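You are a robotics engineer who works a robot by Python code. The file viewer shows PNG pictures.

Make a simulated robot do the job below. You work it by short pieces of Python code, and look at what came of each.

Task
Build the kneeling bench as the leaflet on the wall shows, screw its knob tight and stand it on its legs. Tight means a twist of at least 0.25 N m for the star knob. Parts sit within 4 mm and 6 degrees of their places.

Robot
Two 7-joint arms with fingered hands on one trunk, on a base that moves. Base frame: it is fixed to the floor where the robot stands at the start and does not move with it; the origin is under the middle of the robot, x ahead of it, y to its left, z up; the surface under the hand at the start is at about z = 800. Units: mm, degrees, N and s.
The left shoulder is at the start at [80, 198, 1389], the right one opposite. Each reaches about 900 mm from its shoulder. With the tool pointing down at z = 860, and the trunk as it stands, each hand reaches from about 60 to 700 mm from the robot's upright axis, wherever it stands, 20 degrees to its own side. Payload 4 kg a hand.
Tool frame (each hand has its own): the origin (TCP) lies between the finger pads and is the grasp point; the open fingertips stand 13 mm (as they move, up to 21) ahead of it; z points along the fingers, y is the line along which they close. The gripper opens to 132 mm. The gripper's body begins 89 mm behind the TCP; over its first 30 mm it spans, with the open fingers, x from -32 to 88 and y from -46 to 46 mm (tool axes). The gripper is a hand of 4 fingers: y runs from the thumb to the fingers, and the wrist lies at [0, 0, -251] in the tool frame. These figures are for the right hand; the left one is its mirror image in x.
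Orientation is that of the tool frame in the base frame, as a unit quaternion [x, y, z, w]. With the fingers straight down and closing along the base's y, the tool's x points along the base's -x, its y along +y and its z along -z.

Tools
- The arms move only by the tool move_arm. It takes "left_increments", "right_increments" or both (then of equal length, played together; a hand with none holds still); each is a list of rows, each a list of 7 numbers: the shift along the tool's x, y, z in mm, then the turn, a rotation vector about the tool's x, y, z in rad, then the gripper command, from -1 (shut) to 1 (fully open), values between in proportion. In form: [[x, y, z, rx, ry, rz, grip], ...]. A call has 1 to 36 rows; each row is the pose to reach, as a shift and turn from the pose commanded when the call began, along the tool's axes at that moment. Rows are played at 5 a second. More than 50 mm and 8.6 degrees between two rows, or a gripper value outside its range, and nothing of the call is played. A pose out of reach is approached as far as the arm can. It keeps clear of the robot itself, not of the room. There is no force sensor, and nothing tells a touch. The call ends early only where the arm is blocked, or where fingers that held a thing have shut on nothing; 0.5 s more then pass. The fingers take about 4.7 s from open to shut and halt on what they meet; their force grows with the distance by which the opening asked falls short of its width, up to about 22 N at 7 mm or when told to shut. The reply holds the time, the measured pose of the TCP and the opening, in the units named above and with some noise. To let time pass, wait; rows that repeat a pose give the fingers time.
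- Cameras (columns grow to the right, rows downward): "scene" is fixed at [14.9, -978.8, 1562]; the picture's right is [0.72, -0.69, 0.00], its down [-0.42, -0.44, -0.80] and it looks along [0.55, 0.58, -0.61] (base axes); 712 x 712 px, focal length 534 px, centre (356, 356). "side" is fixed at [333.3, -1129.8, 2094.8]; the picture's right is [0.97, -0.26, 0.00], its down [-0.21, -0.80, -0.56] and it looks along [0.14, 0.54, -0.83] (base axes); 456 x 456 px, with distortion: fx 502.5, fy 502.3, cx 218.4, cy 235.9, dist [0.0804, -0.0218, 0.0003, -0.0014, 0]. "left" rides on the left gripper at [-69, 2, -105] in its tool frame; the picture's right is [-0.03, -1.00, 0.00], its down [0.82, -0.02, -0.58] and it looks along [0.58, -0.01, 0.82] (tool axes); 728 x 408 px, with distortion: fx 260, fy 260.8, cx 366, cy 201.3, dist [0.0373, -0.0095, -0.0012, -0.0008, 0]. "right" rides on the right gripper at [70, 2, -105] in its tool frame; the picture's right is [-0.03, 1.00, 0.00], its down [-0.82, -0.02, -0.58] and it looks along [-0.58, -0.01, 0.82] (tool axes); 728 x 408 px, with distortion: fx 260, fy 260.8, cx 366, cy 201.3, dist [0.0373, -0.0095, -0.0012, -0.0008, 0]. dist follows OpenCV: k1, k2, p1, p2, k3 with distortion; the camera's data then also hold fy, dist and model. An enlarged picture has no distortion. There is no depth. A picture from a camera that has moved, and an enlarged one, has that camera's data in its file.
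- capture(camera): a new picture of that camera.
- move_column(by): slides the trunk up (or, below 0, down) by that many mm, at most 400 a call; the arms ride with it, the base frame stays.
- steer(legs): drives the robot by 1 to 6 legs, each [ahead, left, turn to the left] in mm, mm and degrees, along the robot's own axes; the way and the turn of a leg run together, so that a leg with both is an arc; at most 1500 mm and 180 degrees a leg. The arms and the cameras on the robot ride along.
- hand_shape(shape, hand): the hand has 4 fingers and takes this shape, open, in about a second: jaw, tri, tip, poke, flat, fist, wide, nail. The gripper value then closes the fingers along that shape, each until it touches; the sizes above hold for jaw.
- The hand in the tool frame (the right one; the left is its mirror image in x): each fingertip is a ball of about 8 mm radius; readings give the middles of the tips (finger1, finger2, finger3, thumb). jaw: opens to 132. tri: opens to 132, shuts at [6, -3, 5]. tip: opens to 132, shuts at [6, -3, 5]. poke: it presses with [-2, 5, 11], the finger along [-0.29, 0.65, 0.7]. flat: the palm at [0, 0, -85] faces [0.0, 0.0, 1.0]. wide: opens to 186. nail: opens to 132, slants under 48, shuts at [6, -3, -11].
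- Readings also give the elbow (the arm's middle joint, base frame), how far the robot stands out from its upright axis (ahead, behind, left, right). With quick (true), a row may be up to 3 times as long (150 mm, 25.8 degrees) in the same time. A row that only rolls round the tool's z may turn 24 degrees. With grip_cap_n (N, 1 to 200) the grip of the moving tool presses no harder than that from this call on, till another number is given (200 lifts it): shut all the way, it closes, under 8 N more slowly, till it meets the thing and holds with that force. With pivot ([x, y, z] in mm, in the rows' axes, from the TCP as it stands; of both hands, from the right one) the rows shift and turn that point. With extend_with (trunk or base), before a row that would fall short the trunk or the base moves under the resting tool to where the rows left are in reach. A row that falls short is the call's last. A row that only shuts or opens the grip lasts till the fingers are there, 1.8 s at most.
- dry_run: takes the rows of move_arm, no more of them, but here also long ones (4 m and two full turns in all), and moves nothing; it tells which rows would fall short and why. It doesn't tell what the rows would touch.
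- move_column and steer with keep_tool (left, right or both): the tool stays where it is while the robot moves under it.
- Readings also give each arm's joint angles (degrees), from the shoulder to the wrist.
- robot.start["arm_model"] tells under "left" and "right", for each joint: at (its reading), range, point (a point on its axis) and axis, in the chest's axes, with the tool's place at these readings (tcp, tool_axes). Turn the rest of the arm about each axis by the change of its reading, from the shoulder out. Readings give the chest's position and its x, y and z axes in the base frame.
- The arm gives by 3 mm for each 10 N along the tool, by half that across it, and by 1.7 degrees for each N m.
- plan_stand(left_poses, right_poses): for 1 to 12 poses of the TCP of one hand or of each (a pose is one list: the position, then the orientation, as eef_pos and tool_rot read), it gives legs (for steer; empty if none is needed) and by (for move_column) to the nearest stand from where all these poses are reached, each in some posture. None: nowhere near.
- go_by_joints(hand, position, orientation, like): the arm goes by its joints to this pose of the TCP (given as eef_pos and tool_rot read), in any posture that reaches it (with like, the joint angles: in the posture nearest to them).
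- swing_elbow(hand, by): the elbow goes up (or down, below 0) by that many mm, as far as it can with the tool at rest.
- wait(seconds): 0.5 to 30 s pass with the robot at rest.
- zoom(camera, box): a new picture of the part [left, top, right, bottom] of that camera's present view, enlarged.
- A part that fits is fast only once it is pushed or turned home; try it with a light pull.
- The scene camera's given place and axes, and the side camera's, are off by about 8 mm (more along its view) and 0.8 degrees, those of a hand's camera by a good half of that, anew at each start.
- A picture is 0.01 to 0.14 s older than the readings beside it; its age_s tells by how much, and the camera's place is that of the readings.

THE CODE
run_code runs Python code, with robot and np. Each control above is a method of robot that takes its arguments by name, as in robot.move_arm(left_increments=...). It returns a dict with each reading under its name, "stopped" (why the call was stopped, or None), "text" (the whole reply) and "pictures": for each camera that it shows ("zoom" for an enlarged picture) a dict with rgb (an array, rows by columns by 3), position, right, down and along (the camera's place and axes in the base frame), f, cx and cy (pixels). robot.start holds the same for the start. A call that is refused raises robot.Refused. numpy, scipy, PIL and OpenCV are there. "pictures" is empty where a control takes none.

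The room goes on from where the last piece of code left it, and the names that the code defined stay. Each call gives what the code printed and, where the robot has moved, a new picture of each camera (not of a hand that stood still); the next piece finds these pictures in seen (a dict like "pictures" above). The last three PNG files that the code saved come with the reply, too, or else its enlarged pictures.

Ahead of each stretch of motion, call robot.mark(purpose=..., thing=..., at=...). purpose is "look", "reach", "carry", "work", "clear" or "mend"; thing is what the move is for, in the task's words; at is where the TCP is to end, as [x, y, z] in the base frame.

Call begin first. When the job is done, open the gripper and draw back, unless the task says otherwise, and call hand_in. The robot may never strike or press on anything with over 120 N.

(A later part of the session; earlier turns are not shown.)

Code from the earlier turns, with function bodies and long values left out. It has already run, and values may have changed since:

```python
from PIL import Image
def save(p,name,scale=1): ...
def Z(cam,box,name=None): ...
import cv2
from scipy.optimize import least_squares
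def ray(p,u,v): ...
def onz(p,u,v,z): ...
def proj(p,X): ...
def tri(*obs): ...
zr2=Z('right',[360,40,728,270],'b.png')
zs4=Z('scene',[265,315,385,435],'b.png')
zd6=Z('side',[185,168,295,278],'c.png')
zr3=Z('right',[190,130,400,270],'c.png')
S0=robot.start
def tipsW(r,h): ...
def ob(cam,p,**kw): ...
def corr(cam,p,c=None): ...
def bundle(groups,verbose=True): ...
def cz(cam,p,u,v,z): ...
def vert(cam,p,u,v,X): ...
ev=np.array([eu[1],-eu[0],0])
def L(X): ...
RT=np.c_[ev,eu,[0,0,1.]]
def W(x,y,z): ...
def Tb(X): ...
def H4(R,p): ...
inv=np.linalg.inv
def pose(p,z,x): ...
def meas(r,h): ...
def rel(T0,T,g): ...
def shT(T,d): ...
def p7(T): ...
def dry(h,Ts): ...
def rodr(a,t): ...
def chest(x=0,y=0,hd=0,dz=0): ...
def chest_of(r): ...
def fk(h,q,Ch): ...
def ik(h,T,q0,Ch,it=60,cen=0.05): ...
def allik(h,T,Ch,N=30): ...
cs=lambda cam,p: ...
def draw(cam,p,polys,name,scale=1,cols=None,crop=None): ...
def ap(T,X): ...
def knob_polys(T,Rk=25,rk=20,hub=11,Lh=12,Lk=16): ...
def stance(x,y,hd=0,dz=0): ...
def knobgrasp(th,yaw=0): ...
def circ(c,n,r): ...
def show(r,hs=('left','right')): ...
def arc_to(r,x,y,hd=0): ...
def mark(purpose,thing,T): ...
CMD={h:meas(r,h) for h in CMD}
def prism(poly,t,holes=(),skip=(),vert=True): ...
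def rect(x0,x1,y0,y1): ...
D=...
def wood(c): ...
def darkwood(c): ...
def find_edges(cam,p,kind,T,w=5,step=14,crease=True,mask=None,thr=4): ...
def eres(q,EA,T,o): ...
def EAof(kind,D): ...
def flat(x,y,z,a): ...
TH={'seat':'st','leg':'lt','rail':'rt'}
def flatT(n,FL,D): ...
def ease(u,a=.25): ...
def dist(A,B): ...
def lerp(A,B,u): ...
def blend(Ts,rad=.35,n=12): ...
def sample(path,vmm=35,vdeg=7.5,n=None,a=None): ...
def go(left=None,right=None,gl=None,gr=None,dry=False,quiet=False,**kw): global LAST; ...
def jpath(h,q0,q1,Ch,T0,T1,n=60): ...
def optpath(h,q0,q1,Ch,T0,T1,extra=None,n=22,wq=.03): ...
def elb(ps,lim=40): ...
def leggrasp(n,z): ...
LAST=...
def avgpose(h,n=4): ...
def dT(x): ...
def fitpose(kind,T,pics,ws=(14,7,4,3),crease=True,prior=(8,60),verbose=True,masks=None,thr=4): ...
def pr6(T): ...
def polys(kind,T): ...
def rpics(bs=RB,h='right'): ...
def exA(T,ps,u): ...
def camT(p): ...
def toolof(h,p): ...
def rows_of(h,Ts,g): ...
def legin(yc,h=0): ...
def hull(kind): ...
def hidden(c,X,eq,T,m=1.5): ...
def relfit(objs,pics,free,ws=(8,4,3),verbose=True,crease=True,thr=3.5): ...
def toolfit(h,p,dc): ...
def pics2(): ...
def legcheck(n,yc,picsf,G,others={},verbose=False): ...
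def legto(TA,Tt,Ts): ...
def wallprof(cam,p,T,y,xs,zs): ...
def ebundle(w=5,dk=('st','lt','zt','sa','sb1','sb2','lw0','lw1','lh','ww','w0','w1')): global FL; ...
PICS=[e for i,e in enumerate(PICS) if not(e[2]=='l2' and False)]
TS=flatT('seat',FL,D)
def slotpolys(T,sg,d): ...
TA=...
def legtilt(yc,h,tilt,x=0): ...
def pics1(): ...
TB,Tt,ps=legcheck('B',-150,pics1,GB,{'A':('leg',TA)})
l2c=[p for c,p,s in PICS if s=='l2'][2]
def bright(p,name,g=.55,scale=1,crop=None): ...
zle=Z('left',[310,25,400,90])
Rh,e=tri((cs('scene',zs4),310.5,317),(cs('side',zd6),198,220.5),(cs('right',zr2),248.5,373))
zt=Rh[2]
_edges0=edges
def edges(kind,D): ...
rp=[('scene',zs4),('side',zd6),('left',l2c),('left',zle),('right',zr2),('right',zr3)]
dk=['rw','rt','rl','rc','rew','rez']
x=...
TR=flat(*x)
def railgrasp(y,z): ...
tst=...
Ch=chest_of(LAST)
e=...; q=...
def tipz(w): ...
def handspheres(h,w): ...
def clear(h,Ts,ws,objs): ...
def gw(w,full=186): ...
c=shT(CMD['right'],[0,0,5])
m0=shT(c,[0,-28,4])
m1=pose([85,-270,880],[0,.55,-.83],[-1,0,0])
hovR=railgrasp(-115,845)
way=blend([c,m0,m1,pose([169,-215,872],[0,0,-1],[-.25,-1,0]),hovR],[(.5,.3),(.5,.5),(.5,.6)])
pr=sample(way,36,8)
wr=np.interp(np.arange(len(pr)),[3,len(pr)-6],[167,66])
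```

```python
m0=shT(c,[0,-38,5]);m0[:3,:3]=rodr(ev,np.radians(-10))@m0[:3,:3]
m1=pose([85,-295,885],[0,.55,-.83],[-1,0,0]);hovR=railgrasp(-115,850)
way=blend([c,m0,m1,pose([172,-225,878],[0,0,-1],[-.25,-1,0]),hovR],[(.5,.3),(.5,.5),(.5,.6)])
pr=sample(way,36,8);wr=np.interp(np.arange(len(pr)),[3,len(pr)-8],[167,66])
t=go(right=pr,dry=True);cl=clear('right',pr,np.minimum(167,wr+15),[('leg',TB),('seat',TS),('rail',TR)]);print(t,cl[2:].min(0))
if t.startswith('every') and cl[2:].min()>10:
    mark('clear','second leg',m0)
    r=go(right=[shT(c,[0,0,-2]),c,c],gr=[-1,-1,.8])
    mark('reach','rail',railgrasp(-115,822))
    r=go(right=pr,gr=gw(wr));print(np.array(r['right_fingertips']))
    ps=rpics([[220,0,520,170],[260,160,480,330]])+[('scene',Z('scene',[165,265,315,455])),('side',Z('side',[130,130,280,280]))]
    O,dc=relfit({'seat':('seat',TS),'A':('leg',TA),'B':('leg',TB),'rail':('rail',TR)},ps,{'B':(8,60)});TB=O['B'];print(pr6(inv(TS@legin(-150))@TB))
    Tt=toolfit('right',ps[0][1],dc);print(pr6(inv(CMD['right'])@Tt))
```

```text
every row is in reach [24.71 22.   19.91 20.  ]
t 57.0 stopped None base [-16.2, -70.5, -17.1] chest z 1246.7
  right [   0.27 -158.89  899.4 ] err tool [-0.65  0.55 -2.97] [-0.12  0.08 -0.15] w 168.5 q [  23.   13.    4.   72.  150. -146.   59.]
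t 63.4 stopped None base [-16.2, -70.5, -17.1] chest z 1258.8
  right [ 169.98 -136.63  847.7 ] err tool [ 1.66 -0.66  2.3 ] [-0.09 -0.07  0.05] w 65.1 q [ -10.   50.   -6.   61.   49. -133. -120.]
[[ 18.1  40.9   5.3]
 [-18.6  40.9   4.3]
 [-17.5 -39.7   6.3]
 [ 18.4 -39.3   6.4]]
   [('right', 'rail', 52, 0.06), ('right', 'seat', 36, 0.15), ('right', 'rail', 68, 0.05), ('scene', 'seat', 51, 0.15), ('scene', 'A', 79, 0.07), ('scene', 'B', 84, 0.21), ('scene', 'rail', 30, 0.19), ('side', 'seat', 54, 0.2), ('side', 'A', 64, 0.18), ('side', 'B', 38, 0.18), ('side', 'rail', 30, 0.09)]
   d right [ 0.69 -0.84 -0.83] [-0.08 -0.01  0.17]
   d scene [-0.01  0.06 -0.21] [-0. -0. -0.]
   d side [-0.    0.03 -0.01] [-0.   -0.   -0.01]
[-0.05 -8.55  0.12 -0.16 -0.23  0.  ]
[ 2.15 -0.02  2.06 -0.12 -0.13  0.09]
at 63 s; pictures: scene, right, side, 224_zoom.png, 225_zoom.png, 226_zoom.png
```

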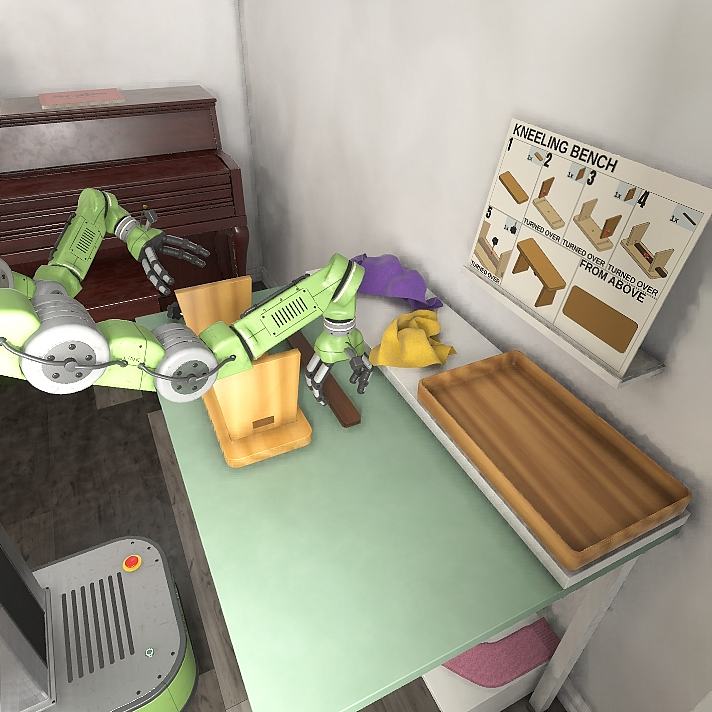

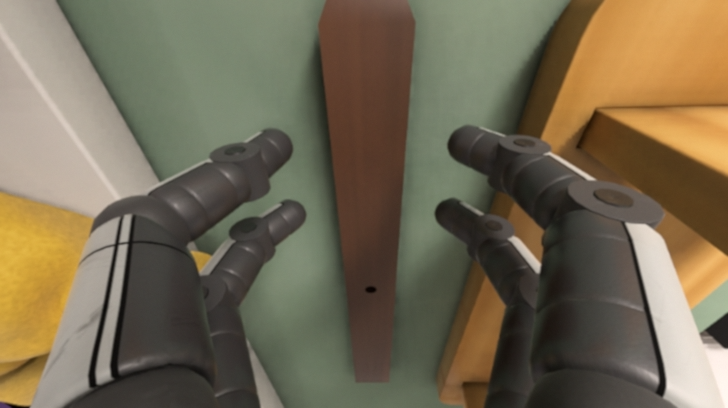

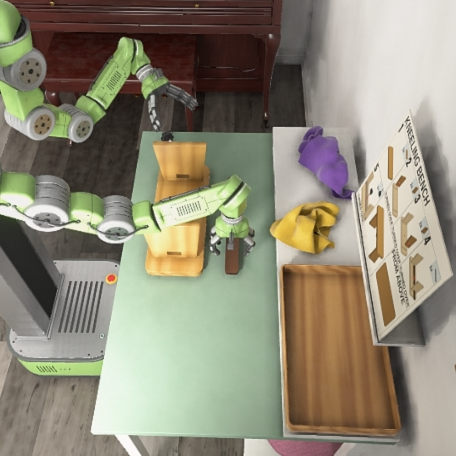

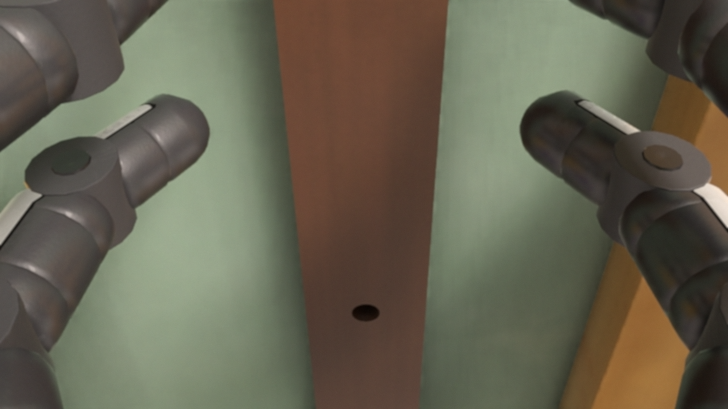

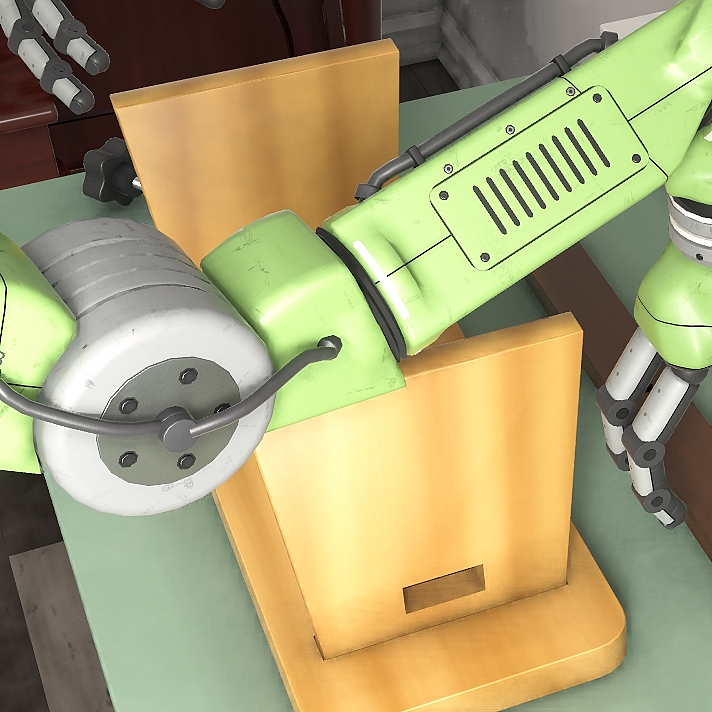

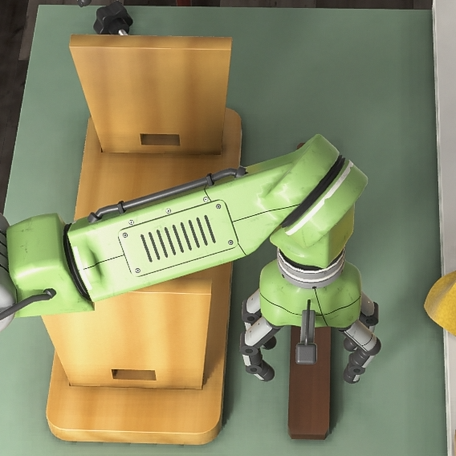

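```python
print(Tb(LAST['right_elbow']));Ch=chest_of(LAST);q=np.array(LAST['right_joint angles']);print(Tb(fk('right',q,Ch)[1]))
def armclear(h,q,Ch,objs):
    ps=fk(h,q,Ch)[1];X=np.concatenate([np.linspace(ps[i],ps[i+1],7) for i in(2,3,4)]);R=np.r_[[52]*7,[52]*7,np.linspace(45,45,6),55];HU=hull('leg')
    return [round(float((np.linalg.norm(np.maximum(0,np.abs(ap(inv(To),X)-[0,85,-9])-[82,85,9]),axis=1)-R).min())) for To in objs]
print(armclear('right',q,Ch,[TA,TB]))
for T in [railgrasp(-115,816),railgrasp(-115,850),pose([0,-220,850],[0,0,-1],[0,-1,0]),pose([0,-35,845],[0,0,-1],[0,-1,0]),pose([0,70,850],[0,0,-1],[0,-1,0])]:
    for q3 in(None,-12):
        q0=q.copy()
        if q3 is not None:q0[2]=q3;q0[3]+=4
        q1,e=ik('right',T,q0,Ch,cen=0);print(q1.round(),Tb(fk('right',q1,Ch)[1][3]).round(),armclear('right',q1,Ch,[TA,TB]))
```

```text
[-129.92 -196.4  1055.3 ]
[[-396.94 -246.01 1359.3 ]
 [-397.05 -246.28 1259.3 ]
 [-271.4  -221.83 1150.64]
 [-131.4  -194.55 1055.07]
 [ -29.6  -174.61 1046.35]
 [ 166.6  -136.01 1101.59]
 [ 166.65 -135.98 1031.59]]
[255, 12]
[ -10.   51.   -9.   57.   43. -124. -126.] [-132. -194. 1054.] [244, 1]
[ -10.   53.  -13.   60.   43. -124. -126.] [-132. -194. 1054.] [244, 0]
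[ -10.   51.   -6.   60.   49. -133. -120.] [-129. -194. 1059.] [256, 14]
[ -10.   53.  -11.   63.   49. -133. -120.] [-129. -194. 1058.] [256, 14]
[  -3.   50.   -6.   61.   49. -133. -127.] [-127. -228. 1055.] [313, 35]
[  -3.  -14.   60.   69.   66. -155. -110.] [-291. -240. 1006.] [323, 55]
[ -27.   -2.   57.   56.   57. -144.  -95.] [-263. -175. 1024.] [153, 41]
[ -27.   27.   -7.  100.   69. -158.  -83.] [-252. -169.  963.] [143, 18]
[ -37.   32.    5.   79.   67. -156.  -74.] [-227. -111. 1003.] [83, 66]
[ -37.   37.   -6.   86.   69. -158.  -72.] [-226. -110. 1000.] [83, 66]
at 63 s; pictures: none, as the robot has not moved
```

```python
r=robot.move_column(by=45,keep_tool='right');LAST=r;CMD['left']=meas(r,'left');CMD['right']=lerp(Tt,meas(r,'right'),.5);show(r)
Ch=chest_of(r);g=railgrasp(-115,816.2)
q1,e=ik('right',g,r['right_joint angles'],Ch,cen=0);ac=armclear('right',q1,Ch,[TA,TB]);print(q1.round(),e,ac)
t=go(right=[g,railgrasp(-115,850),pose([150,-475,850],[0,0,-1],[0,-1,0]),pose([0,-480,850],[0,0,-1],[0,-1,0]),pose([0,-220,850],[0,0,-1],[0,-1,0])],dry=True);print(t)
if t.startswith('every') and min(ac)>12:
    r=go(right=sample([CMD['right'],g],14),gr=gw(56))
    if not r['stopped'] and dist(meas(r,'right'),g)[0]<4:
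        r=go(right=[g,g],gr=-1);print(Tb(tipsW(r,'right')))
```

```text
t 64.8 stopped None base [-16.2, -70.5, -17.1] chest z 1304.3
  left [-29.8  322.06 981.4 ] err tool [ 0. -0.  0.] [0. 0. 0.] w 131.7 q [  56.   -8.   43.   78.  124. -145.   73.]
  right [ 169.54 -136.25  848.  ] err tool [-0.44 -0.1  -0.03] [ 0.01  0.03 -0.02] w 65.1 q [ -10.   50.   -8.   56.   42. -121. -128.]
[ -10.   52.  -11.   51.   37. -112. -133.] 3.0786541191734166e-15 [244, 29]
every row is in reach
t 66.8 stopped None base [-16.2, -70.5, -17.1] chest z 1304.3
  right [ 169.67 -135.37  816.3 ] err tool [ 0.39 -0.36 -0.1 ] [-0.03 -0.16  0.05] w 55.4 q [ -10.   52.  -10.   50.   36. -111. -133.]
t 68.4 stopped None base [-16.2, -70.5, -17.0] chest z 1304.3
  right [ 170.43 -134.8   814.9 ] err tool [-0.17 -1.12  1.3 ] [-0.09 -0.07  0.05] w 35.2 q [ -10.   52.  -10.   50.   36. -111. -133.]
[[ 144.98 -152.77  810.52]
 [ 143.88 -117.57  809.46]
 [ 194.68 -116.82  810.88]
 [ 193.98 -152.83  810.74]]
at 68 s; pictures: scene, right, left, side
```

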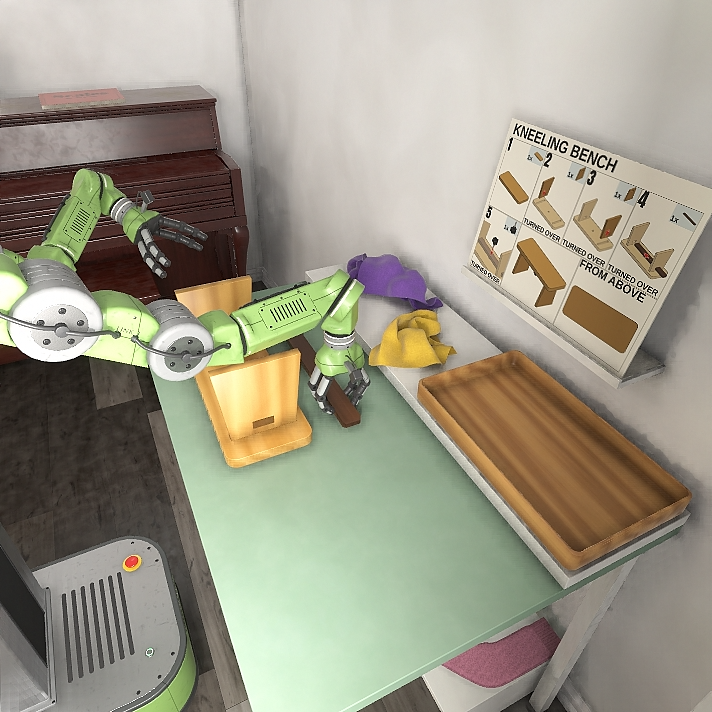

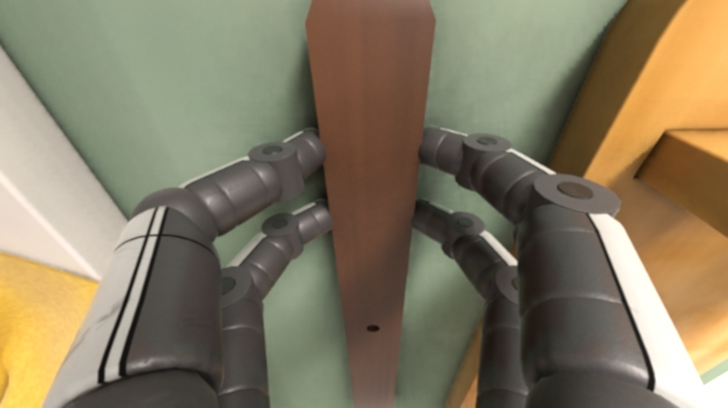

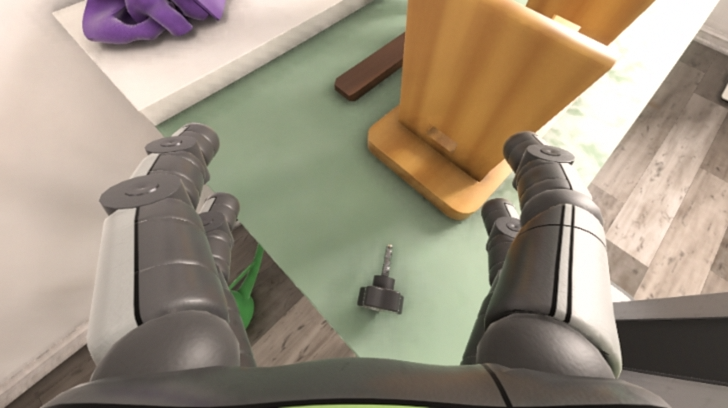

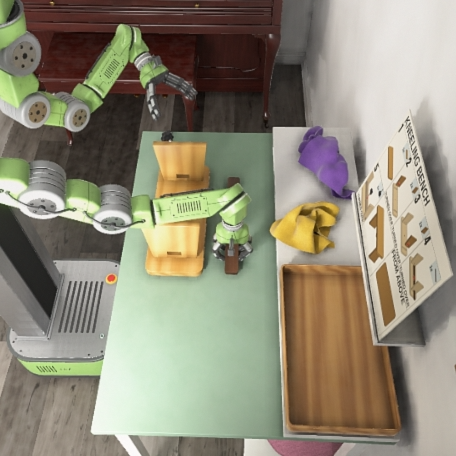

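```python
RB2=[[220,0,520,170],[250,260,500,408]]
ps=rpics(RB2);TR0=fitpose('rail',TR,ps+[('left',Z('left',[310,25,420,110]))],crease=False);GRl=inv(toolof('right',ps[0][1]))@TR0;print(pr6(inv(TR)@TR0));print(GRl)
WZ=(D['w0']+D['w1'])/2-8.65   # window middle above the seat face
def railin(y,dz=0,dx=0): return TS@H4(np.eye(3),[dx,y,WZ+8+dz])
mark('carry','rail',railin(-105)@inv(GRl))
c=CMD['right']
r=go(right=sample(blend([c,shT(c,[0,0,30]),shT(c,[0,-40,42])],.7),12))
ps=rpics(RB2);Tt=toolof('right',ps[0][1]);TR1=fitpose('rail',Tt@GRl,ps+[('left',Z('left',[310,0,420,90]))],ws=(25,12,6,3),crease=False);print('slip',pr6(inv(GRl)@inv(Tt)@TR1),Tb(ap(TR1,[[0,185,-8],[0,-185,-8]])))
draw('right',ps[1][1],polys('rail',TR1),'a.png')
```

```text
fit rail [32, 52, 53] med 0.35 sd [0.06 0.19 0.09] [0.04 0.52 0.02]
[ 1.21 -0.4   0.34 -0.39  0.9   0.09]
[[  -0.     -1.     -0.01 -114.  ]
 [  -1.      0.     -0.02    1.42]
 [   0.02    0.01   -1.     -0.98]
 [   0.      0.      0.      1.  ]]
t 70.3 stopped None base [-16.2, -70.5, -17.0] chest z 1304.3
  right [ 172.06 -176.04  858.7 ] err tool [ 1.08 -2.74 -0.5 ] [0.09 0.07 0.05] w 35.1 q [  -6.   48.   -6.   59.   44. -126. -128.]
  fit rail [32, 52, 40] med 0.14 sd [0.04 0.1  0.08] [0.03 0.36 0.01]
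slip [ 0.12  1.79 -1.25 -0.66 -0.66 -0.06] [[ 168.43  125.54  846.43]
 [ 170.06 -244.37  854.81]]
at 70 s; pictures: scene, right, side, a.png
```

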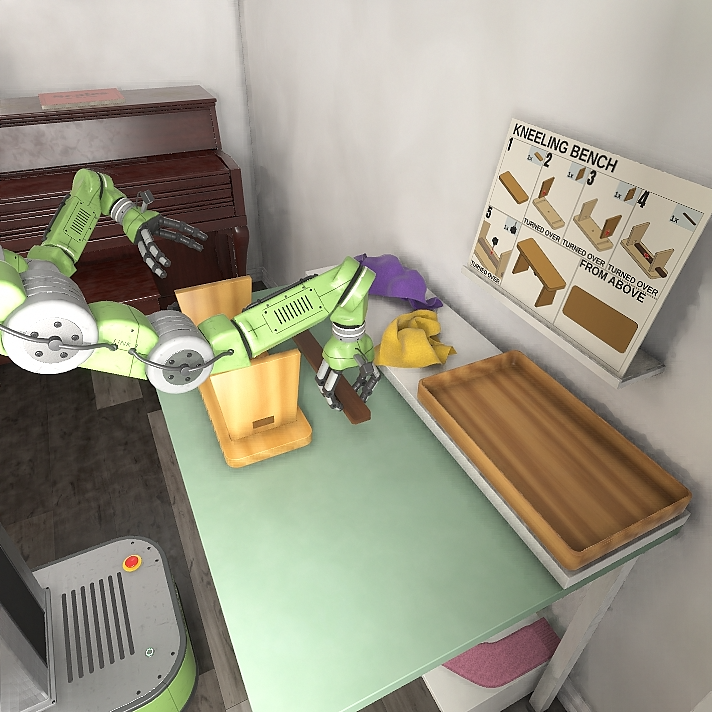

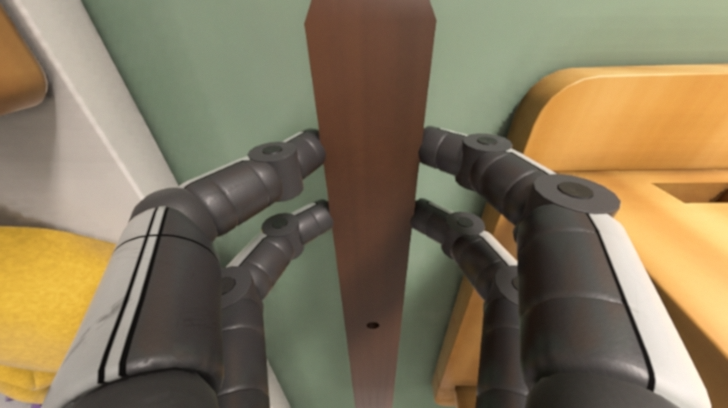

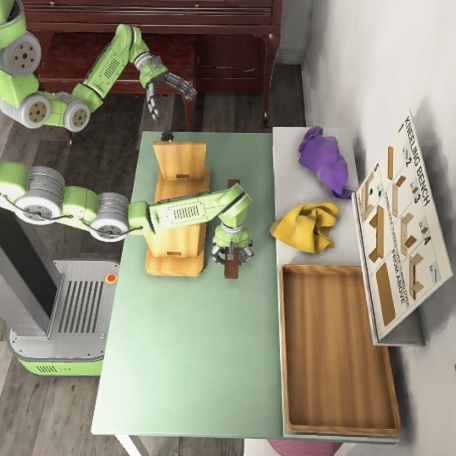

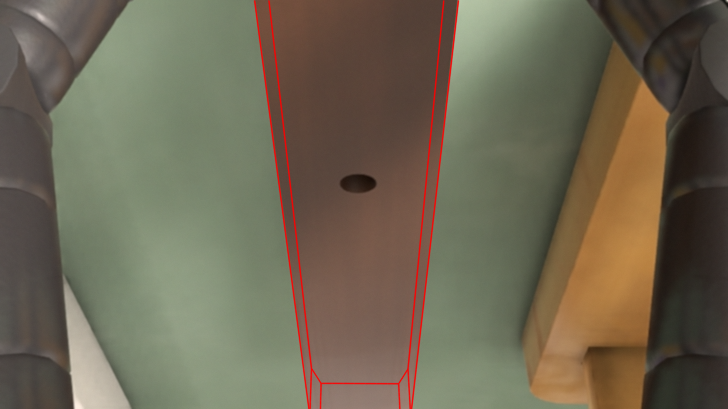

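```python
CMD['right']=lerp(CMD['right'],Tt,.7);GRl=inv(Tt)@TR1
Gi=inv(GRl)
way=blend([CMD['right'],railin(-385,6,160)@Gi,railin(-385,2,0)@Gi,railin(-358)@Gi],[(.22,.45),(.3,.8)])
pr=sample(way,30)
tipx=np.array([Tb(ap(T@GRl,[-20,185,-16]))[0] for T in pr]);print(tipx.round().T)
r=go(right=pr)
def railcheck(picsf,G,free={},verbose=False,T=None,ws=(14,7,4,3)):
    global TA,TB,TS
    ps=picsf();O,dc=relfit({'seat':('seat',TS),'A':('leg',TA),'B':('leg',TB),'rail':('rail',toolof('right',ps[0][1])@G if T is None else T)},ps,{'rail':(6,25),**free},verbose=verbose,ws=ws)
    Tt=toolfit('right',ps[0][1],dc);TA,TB,TS=O['A'],O['B'],O['seat'];Rl=inv(railin(0))@O['rail']
    print('rail',pr6(Rl),'| slip',pr6(inv(G)@inv(Tt)@O['rail']),'| tool-cmd',pr6(inv(CMD['right'])@Tt))
    for n,T,yc in(('B',TB,-150),('A',TA,150)):
        w=ap(inv(O['rail'])@T,[0,(D['w0']+D['w1'])/2,-D['lt']/2])[0]+[0,0,8]
        print(' leg',n,pr6(inv(TS@legin(yc))@T),'window in rail frame',w)
    return O['rail'],Tt,ps
def picsR(): return rpics([[220,0,520,170],[240,255,510,408]])+[('scene',Z('scene',[215,380,335,500])),('scene',Z('scene',[195,335,335,475])),('side',Z('side',[128,225,208,305]))]
TRl,Tt,ps=railcheck(picsR,GRl,verbose=True)
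draw('scene',ps[2][1],polys('rail',TRl)+polys('leg',TB),'a.png');save(ps[1][1],'b.png');save(ps[4][1],'c.png')
```

```text
[[ 148.  147.  147.  146.  145.  144.  144.  143.  142.  141.  137.  123.   98.   68.   38.    8.  -15.  -21.  -21.]
 [ 120.  106.   81.   51.   21.   -9.  -38.  -68.  -98. -128. -158. -184. -199. -203. -203. -202. -194. -181. -176.]
 [ 838.  839.  839.  839.  840.  840.  841.  841.  842.  842.  843.  843.  842.  842.  841.  840.  839.  838.  837.]]
t 75.3 stopped None base [-16.2, -70.5, -17.1] chest z 1300.9
  right [  -1.08 -476.82  850.4 ] err tool [0.27 1.15 0.63] [-0.12 -0.16  0.05] w 35.1 q [  32.   19.    8.   88.   66. -153. -146.]
   [('right', 'rail', 36, 0.03), ('right', 'seat', 36, 0.14), ('right', 'B', 8, 0.98), ('right', 'rail', 70, 0.1), ('scene', 'seat', 6, 0.11), ('scene', 'B', 52, 0.3), ('scene', 'rail', 15, 0.05), ('scene', 'seat', 40, 0.17), ('scene', 'A', 13, 0.27), ('scene', 'B', 138, 0.25), ('scene', 'rail', 7, 0.11), ('side', 'seat', 49, 0.15), ('side', 'B', 52, 0.28), ('side', 'rail', 46, 0.14)]
   d right [ 0.93 -0.3  -0.86] [ 0.01 -0.06 -0.04]
   d scene [ 0.13 -0.06 -0.33] [-0.01 -0.01 -0.  ]
   d side [0.03 0.02 0.02] [-0. -0. -0.]
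rail [  -2.2  -353.07   -1.08    0.07    0.12   -0.07] | slip [ 0.08  5.2  -0.29 -0.13  0.19 -0.01] | tool-cmd [ 0.29  2.41  1.19  0.08 -0.2   0.06]
 leg B [-0.05 -8.55  0.12 -0.16 -0.23  0.  ] window in rail frame [  1.96 203.03   0.9 ]
 leg A [ 0.49 -8.22  0.29 -0.1   0.05  0.01] window in rail frame [  2.09 502.84   0.85]
at 75 s; pictures: scene, right, side, a.png, b.png, c.png
```

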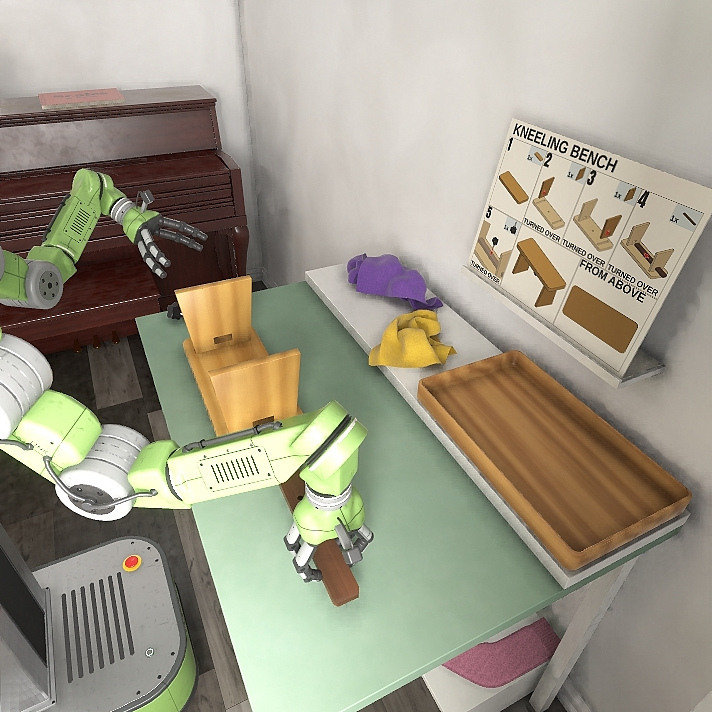

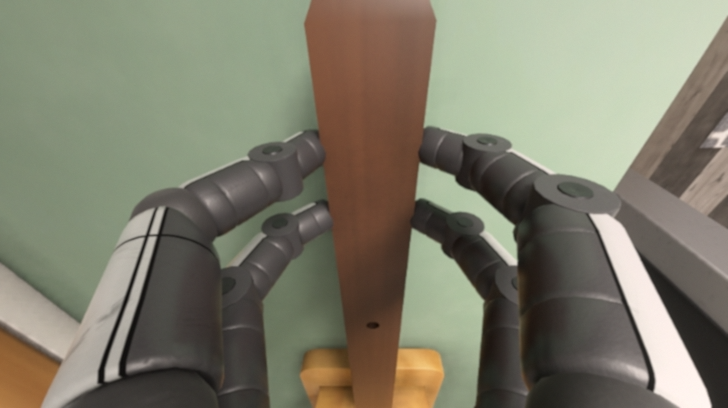

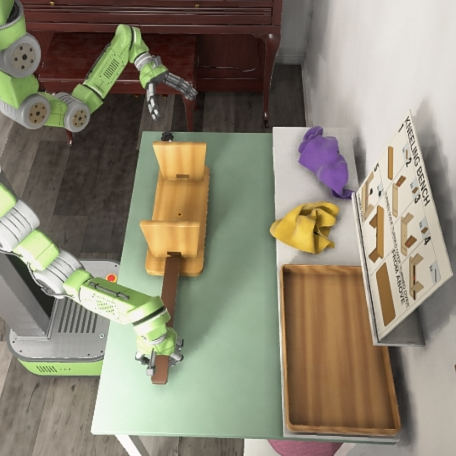

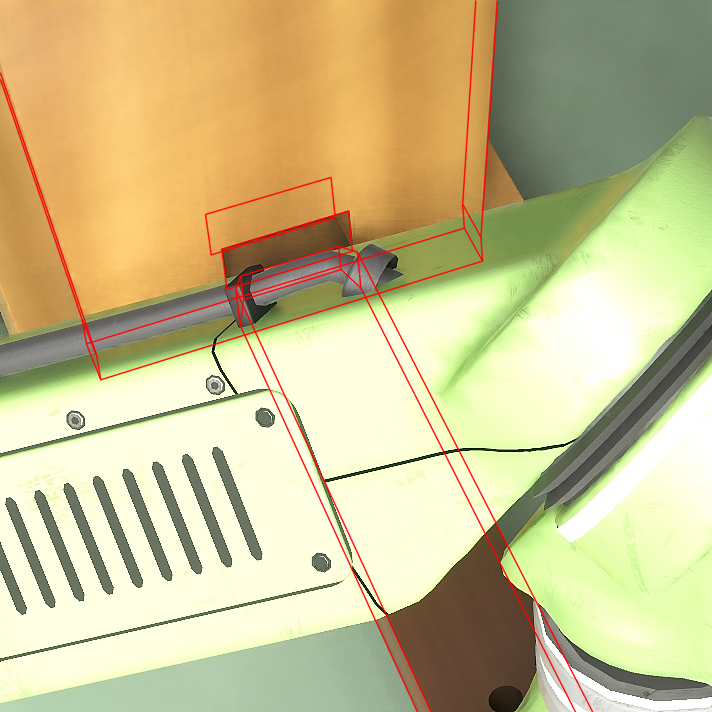

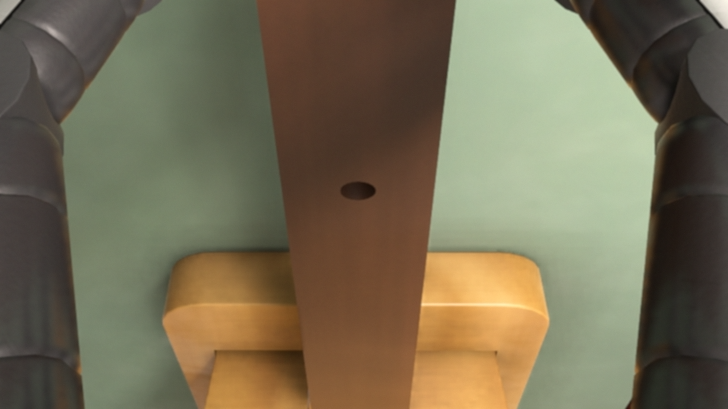

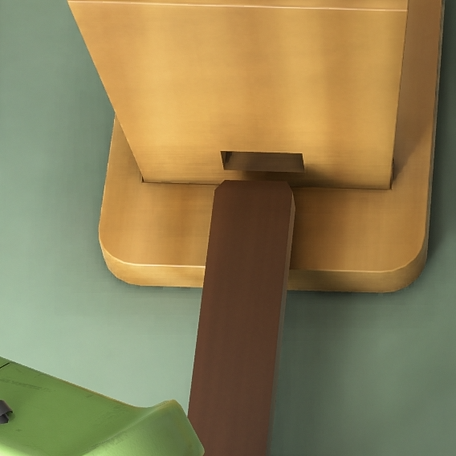

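```python
def boxaround(cam,X,half):
    u=proj(corr(cam,S0['pictures'][cam]),X)[0];n=712 if cam=='scene' else 456
    u=np.clip(u,half,n-half);return [int(u[0]-half),int(u[1]-half),int(u[0]+half),int(u[1]+half)]
def ZA(cam,X,half=None): return (cam,Z(cam,boxaround(cam,X,half or (60 if cam=='scene' else 38))))
def picsR():
    ps=rpics([[220,0,520,170],[240,255,510,408]]);T=toolof('right',ps[0][1])@GRl
    return ps+[ZA('scene',ap(T,[0,-160,0])),ZA('side',ap(T,[0,-160,0])),ZA('side',ap(T,[0,130,0]))]
TRl,Tt,ps=railcheck(picsR,GRl,verbose=True)
draw('scene',ps[2][1],polys('rail',TRl),'a.png');draw('side',ps[4][1],polys('rail',TRl)+polys('leg',TB),'b.png',2,crop=(200,200,850,650))
```

```text
[('right', 'rail', 50, 0.07), ('right', 'seat', 36, 0.22), ('right', 'B', 8, 0.9), ('right', 'rail', 70, 0.12), ('scene', 'rail', 66, 0.14), ('side', 'rail', 20, 0.14), ('side', 'seat', 47, 0.09), ('side', 'B', 44, 0.34), ('side', 'rail', 46, 0.1)]
   d right [ 0.97 -0.71 -0.82] [-0.04 -0.06 -0.02]
   d scene [-0.02 -0.04  0.04] [ 0. -0. -0.]
   d side [ 0.03  0.02 -0.  ] [-0. -0. -0.]
rail [  -2.25 -358.51   -1.11    0.17   -0.14   -0.09] | slip [ 0.07 -0.03 -0.2  -0.09 -0.09 -0.01] | tool-cmd [ 0.51  2.47  1.4   0.06 -0.26  0.07]
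 leg B [-0.05 -8.55  0.12 -0.16 -0.23  0.  ] window in rail frame [  1.9  208.46   0.56]
 leg A [ 0.49 -8.22  0.29 -0.1   0.05  0.01] window in rail frame [  1.94 508.27   0.01]
at 75 s; pictures: a.png, b.png
```

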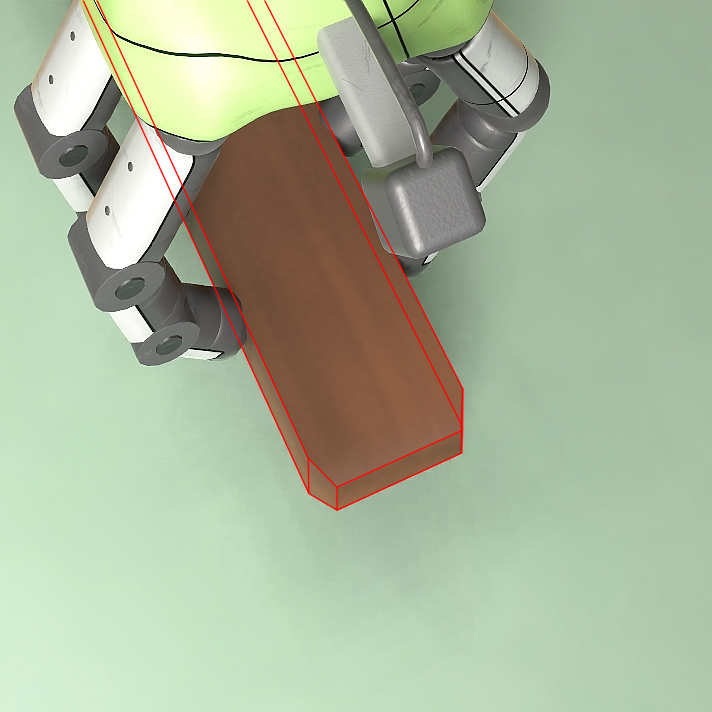

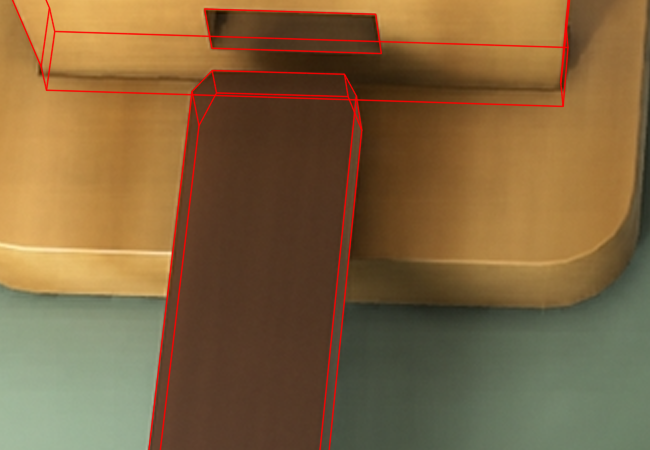

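```python
def railto(TRl,Tt,Ts):
    CMD['right']=Tt;Gi=inv(inv(Tt)@TRl);return [T@Gi for T in Ts]
GRl=inv(Tt)@TRl
mark('work','rail',railin(-105)@inv(GRl))
r=go(right=railto(TRl,Tt,[railin(y,0,-.2) for y in(-356,-352,-347,-342,-337,-331,-323,-313,-304,-300)]))
def picsR():
    ps=rpics([[220,0,520,170],[240,255,510,408]]);T=toolof('right',ps[0][1])@GRl
    return ps+[ZA('scene',ap(T,[0,-160,0])),ZA('side',ap(T,[0,-160,0])),ZA('side',W(0,-160,890)),ZA('scene',W(0,-150,920),65)]
TRl,Tt,ps=railcheck(picsR,GRl,{'B':(3,60)})
save(ps[4][1],'a.png');save(ps[5][1],'b.png')
```

```text
t 77.7 stopped None base [-16.2, -70.5, -17.1] chest z 1300.9
  right [   1.4  -416.97  850.6 ] err tool [-1.56 -1.46  0.51] [-0.03 -0.07  0.06] w 35.1 q [  25.   13.   13.   90.   70. -157. -135.]
rail [   0.53 -300.07   -1.03    0.12   -0.15   -0.1 ] | slip [ 0.01 -0.01  0.11  0.05  0.01 -0.  ] | tool-cmd [ 0.08 -0.53  1.28  0.16 -0.07  0.1 ]
 leg B [-0.06 -8.44 -0.27  0.06 -0.26  0.12] window in rail frame [ -0.91 150.29   0.92]
 leg A [ 0.49 -8.22  0.29 -0.1   0.05  0.01] window in rail frame [ -0.87 449.82   0.46]
at 78 s; pictures: scene, right, side, a.png, b.png
```

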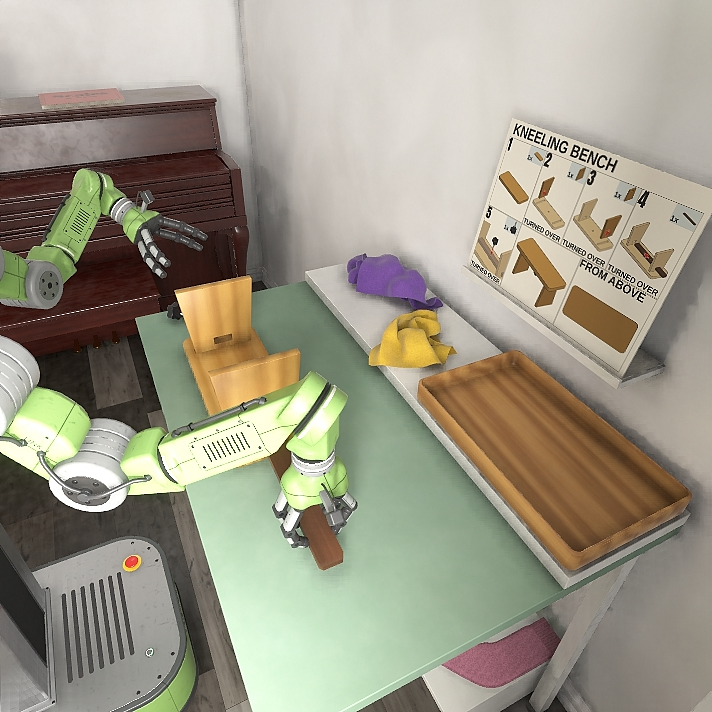

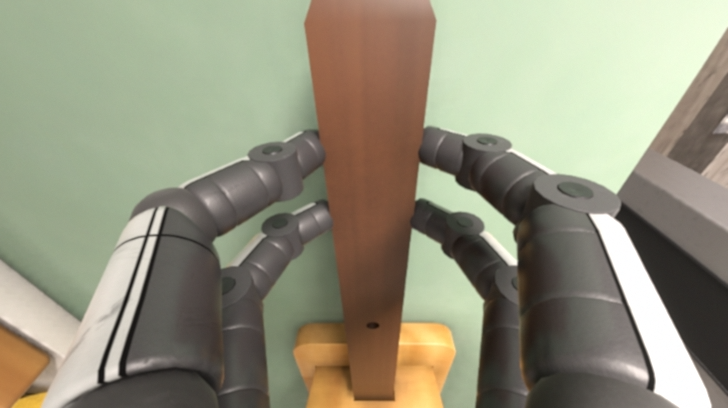

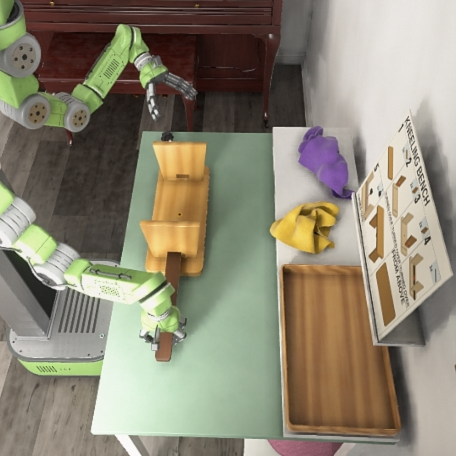

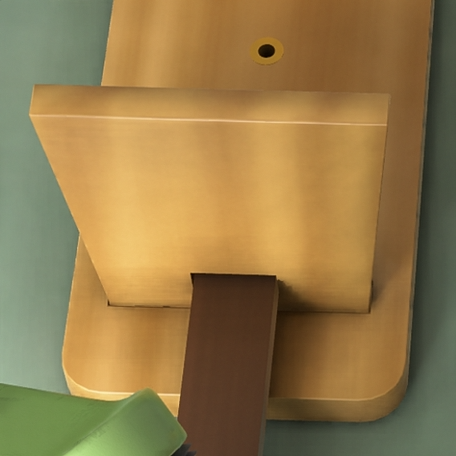

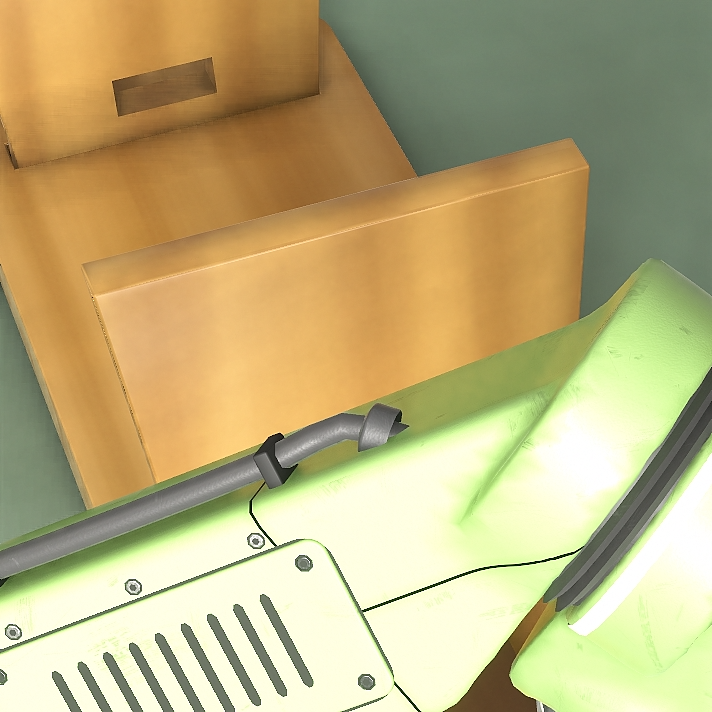

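```python
Tt=lerp(Tt,CMD['right'],.3);TRl=Tt@GRl
r=go(right=railto(TRl,Tt,sample([railin(-300,-.4,-.2),railin(-185,-.4,-.2)],16)))
TRl,Tt,ps=railcheck(picsR,GRl,{'B':(3,60)})
save(ps[4][1],'a.png');save(ps[1][1],'b.png')
```

```text
t 80.1 stopped None base [-16.2, -70.5, -17.1] chest z 1301.2
  right [  -0.19 -301.32  849.1 ] err tool [-2.18  0.36  1.62] [-0.03 -0.07  0.06] w 35.0 q [  10.    3.   22.   92.   72. -159. -118.]
rail [  -0.2  -183.4    -0.84    0.37   -0.04   -0.07] | slip [ 0.08  0.02  0.7   0.3   0.17 -0.02] | tool-cmd [-1.55  0.17  1.3   0.21 -0.06  0.05]
 leg B [-0.24 -8.62 -0.16 -0.03 -0.03 -0.06] window in rail frame [-0.05 33.54  0.65]
 leg A [ 0.49 -8.22  0.29 -0.1   0.05  0.01] window in rail frame [  0.25 333.12  -0.89]
at 80 s; pictures: scene, right, side, a.png, b.png
```

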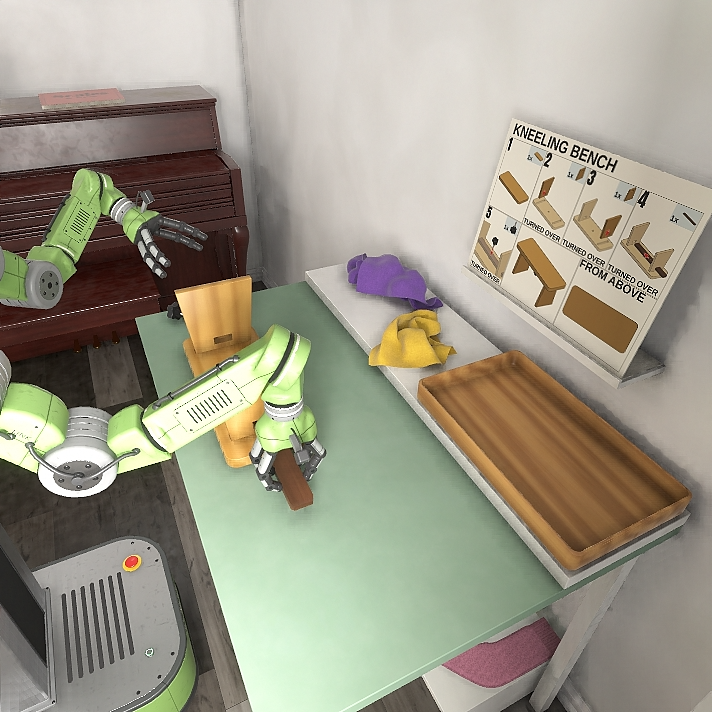

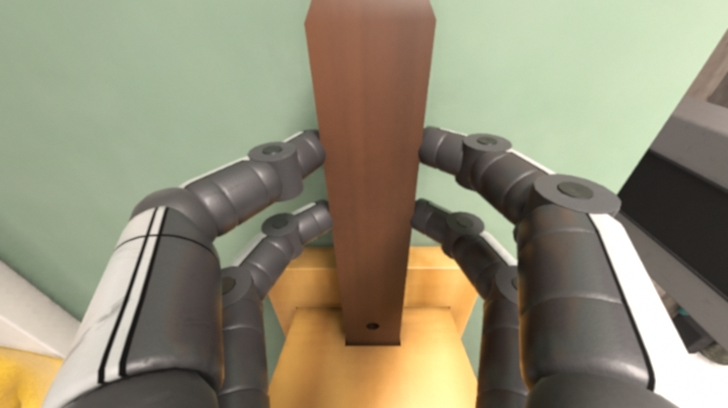

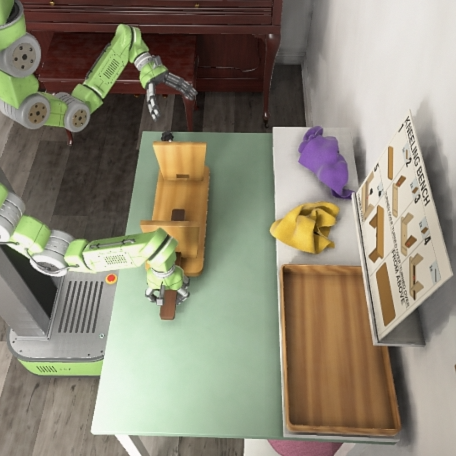

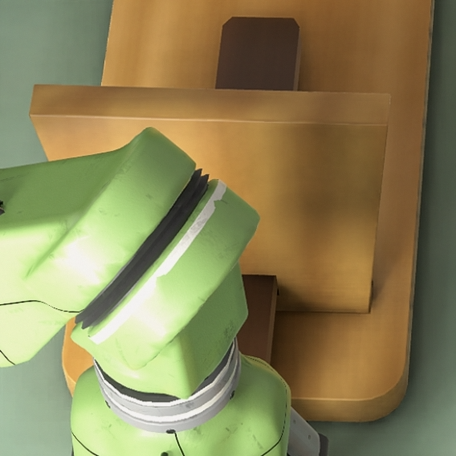

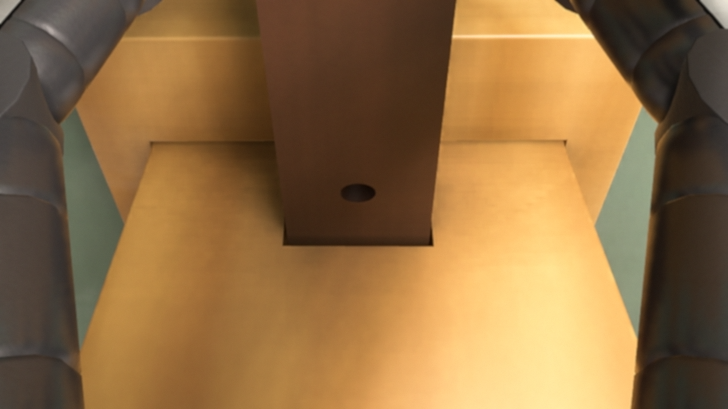

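```python
GRl=inv(Tt)@TRl
def railtilt(y,deg,dz=-.8,dx=-.1):
    Pv=TS@H4(np.eye(3),[0,-141.3,WZ-9]);return Pv@H4(rodr([1,0,0],-np.radians(deg)),[0,0,0])@inv(Pv)@railin(y,dz,dx)
Tend=railtilt(-118,3.7);print(pr6(inv(TS)@Tend@H4(np.eye(3),[0,177,-16])))
hT=Tend@inv(GRl)
def grip2(TRl,y=80,up=0): 
    return TRl@H4(np.c_[[0,-1,0],[-1,0,0],[0,0,-1]],[0,y,-2.5+up])
def simarm(h,Ts,r=None,Ch=None,cen=0):
    r=r or LAST;Ch=chest_of(r) if Ch is None else Ch;q=np.array(r[h+'_joint angles']);out=[]
    for T in Ts:
        q,e=ik(h,T,q,Ch,cen=cen);out.append(np.r_[q,e*100,armclear(h,q,Ch,[TA,TB])])
    return np.array(out)
dn=lambda x,y,z:pose([x,y,z],[0,0,-1],[0,-1,0])
way=blend([hT,shT(hT,[0,-6,34]),dn(160,-240,893),dn(160,-25,893),grip2(Tend,80,40),grip2(Tend,80,22)],[(.5,.15),(.45,.3),(.3,.45),(.15,.8)])
pr=sample(way,36)
print(go(right=[hT]+pr+[grip2(Tend),grip2(railin(0))],dry=True))
np.set_printoptions(linewidth=200)
print(np.c_[simarm('right',[hT]+pr+[grip2(Tend),grip2(railin(0))]),clear('right',[hT]+pr+[grip2(Tend),grip2(railin(0))],60,[('leg',TA),('leg',TB),('rail',Tend)])[:,1:]].round())
```

```text
[-0.1  58.6   0.75 -3.7   0.    0.  ]
every row is in reach
[[  -2.    1.   26.   91.   69. -162. -106.    0.  328.   57.  308.   13.    9.]
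 [  -2.   -2.   32.   88.   69. -161. -106.    0.  332.   62.  309.   14.    9.]
 [  -2.   -8.   47.   78.   68. -161. -107.    0.  341.   76.  313.   18.    6.]
 [  -1.    0.   44.   73.   68. -159. -109.    0.  337.   70.  316.   21.   10.]
 [  -1.   11.   36.   69.   64. -155. -113.    0.  335.   60.  318.   22.   11.]
 [  -0.   21.   27.   65.   60. -149. -118.    0.  335.   61.  319.   21.   32.]
 [  -1.   31.   20.   59.   55. -141. -123.    0.  330.   65.  307.   27.   62.]
 [  -4.   37.   16.   55.   51. -136. -123.    0.  315.   63.  278.   19.   78.]
 [  -8.   39.   15.   53.   50. -134. -121.    0.  292.   58.  242.   21.   80.]
 [ -12.   41.   13.   51.   48. -132. -119.    0.  262.   58.  206.   21.   80.]
 [ -15.   44.   12.   48.   47. -129. -117.    0.  233.   64.  170.   26.   81.]
 [ -19.   44.   11.   47.   46. -128. -114.    0.  204.   68.  135.   48.   72.]
 [ -22.   38.   16.   52.   49. -134. -108.    0.  180.   59.  113.   21.   46.]
 [ -24.   28.   23.   58.   54. -142. -100.    0.  171.   46.  107.   24.   22.]
 [ -26.   19.   30.   64.   59. -149.  -93.    0.  169.   41.  106.   23.   19.]
 [ -28.   10.   36.   67.   63. -155.  -87.    0.  166.   49.  106.   22.   17.]
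 [ -29.    7.   36.   70.   62. -154.  -86.    0.  159.   53.  106.   21.   10.]
 [ -28.    7.   34.   71.   60. -152.  -88.    0.  154.   51.  106.   20.   10.]
 [ -28.    9.   29.   73.   56. -147.  -93.    0.  142.   43.  108.   19.   10.]
 [ -38.   23.   21.   62.   51. -135.  -90.    0.   80.   81.    6.  129.   10.]]
at 80 s; pictures: scene, side
```

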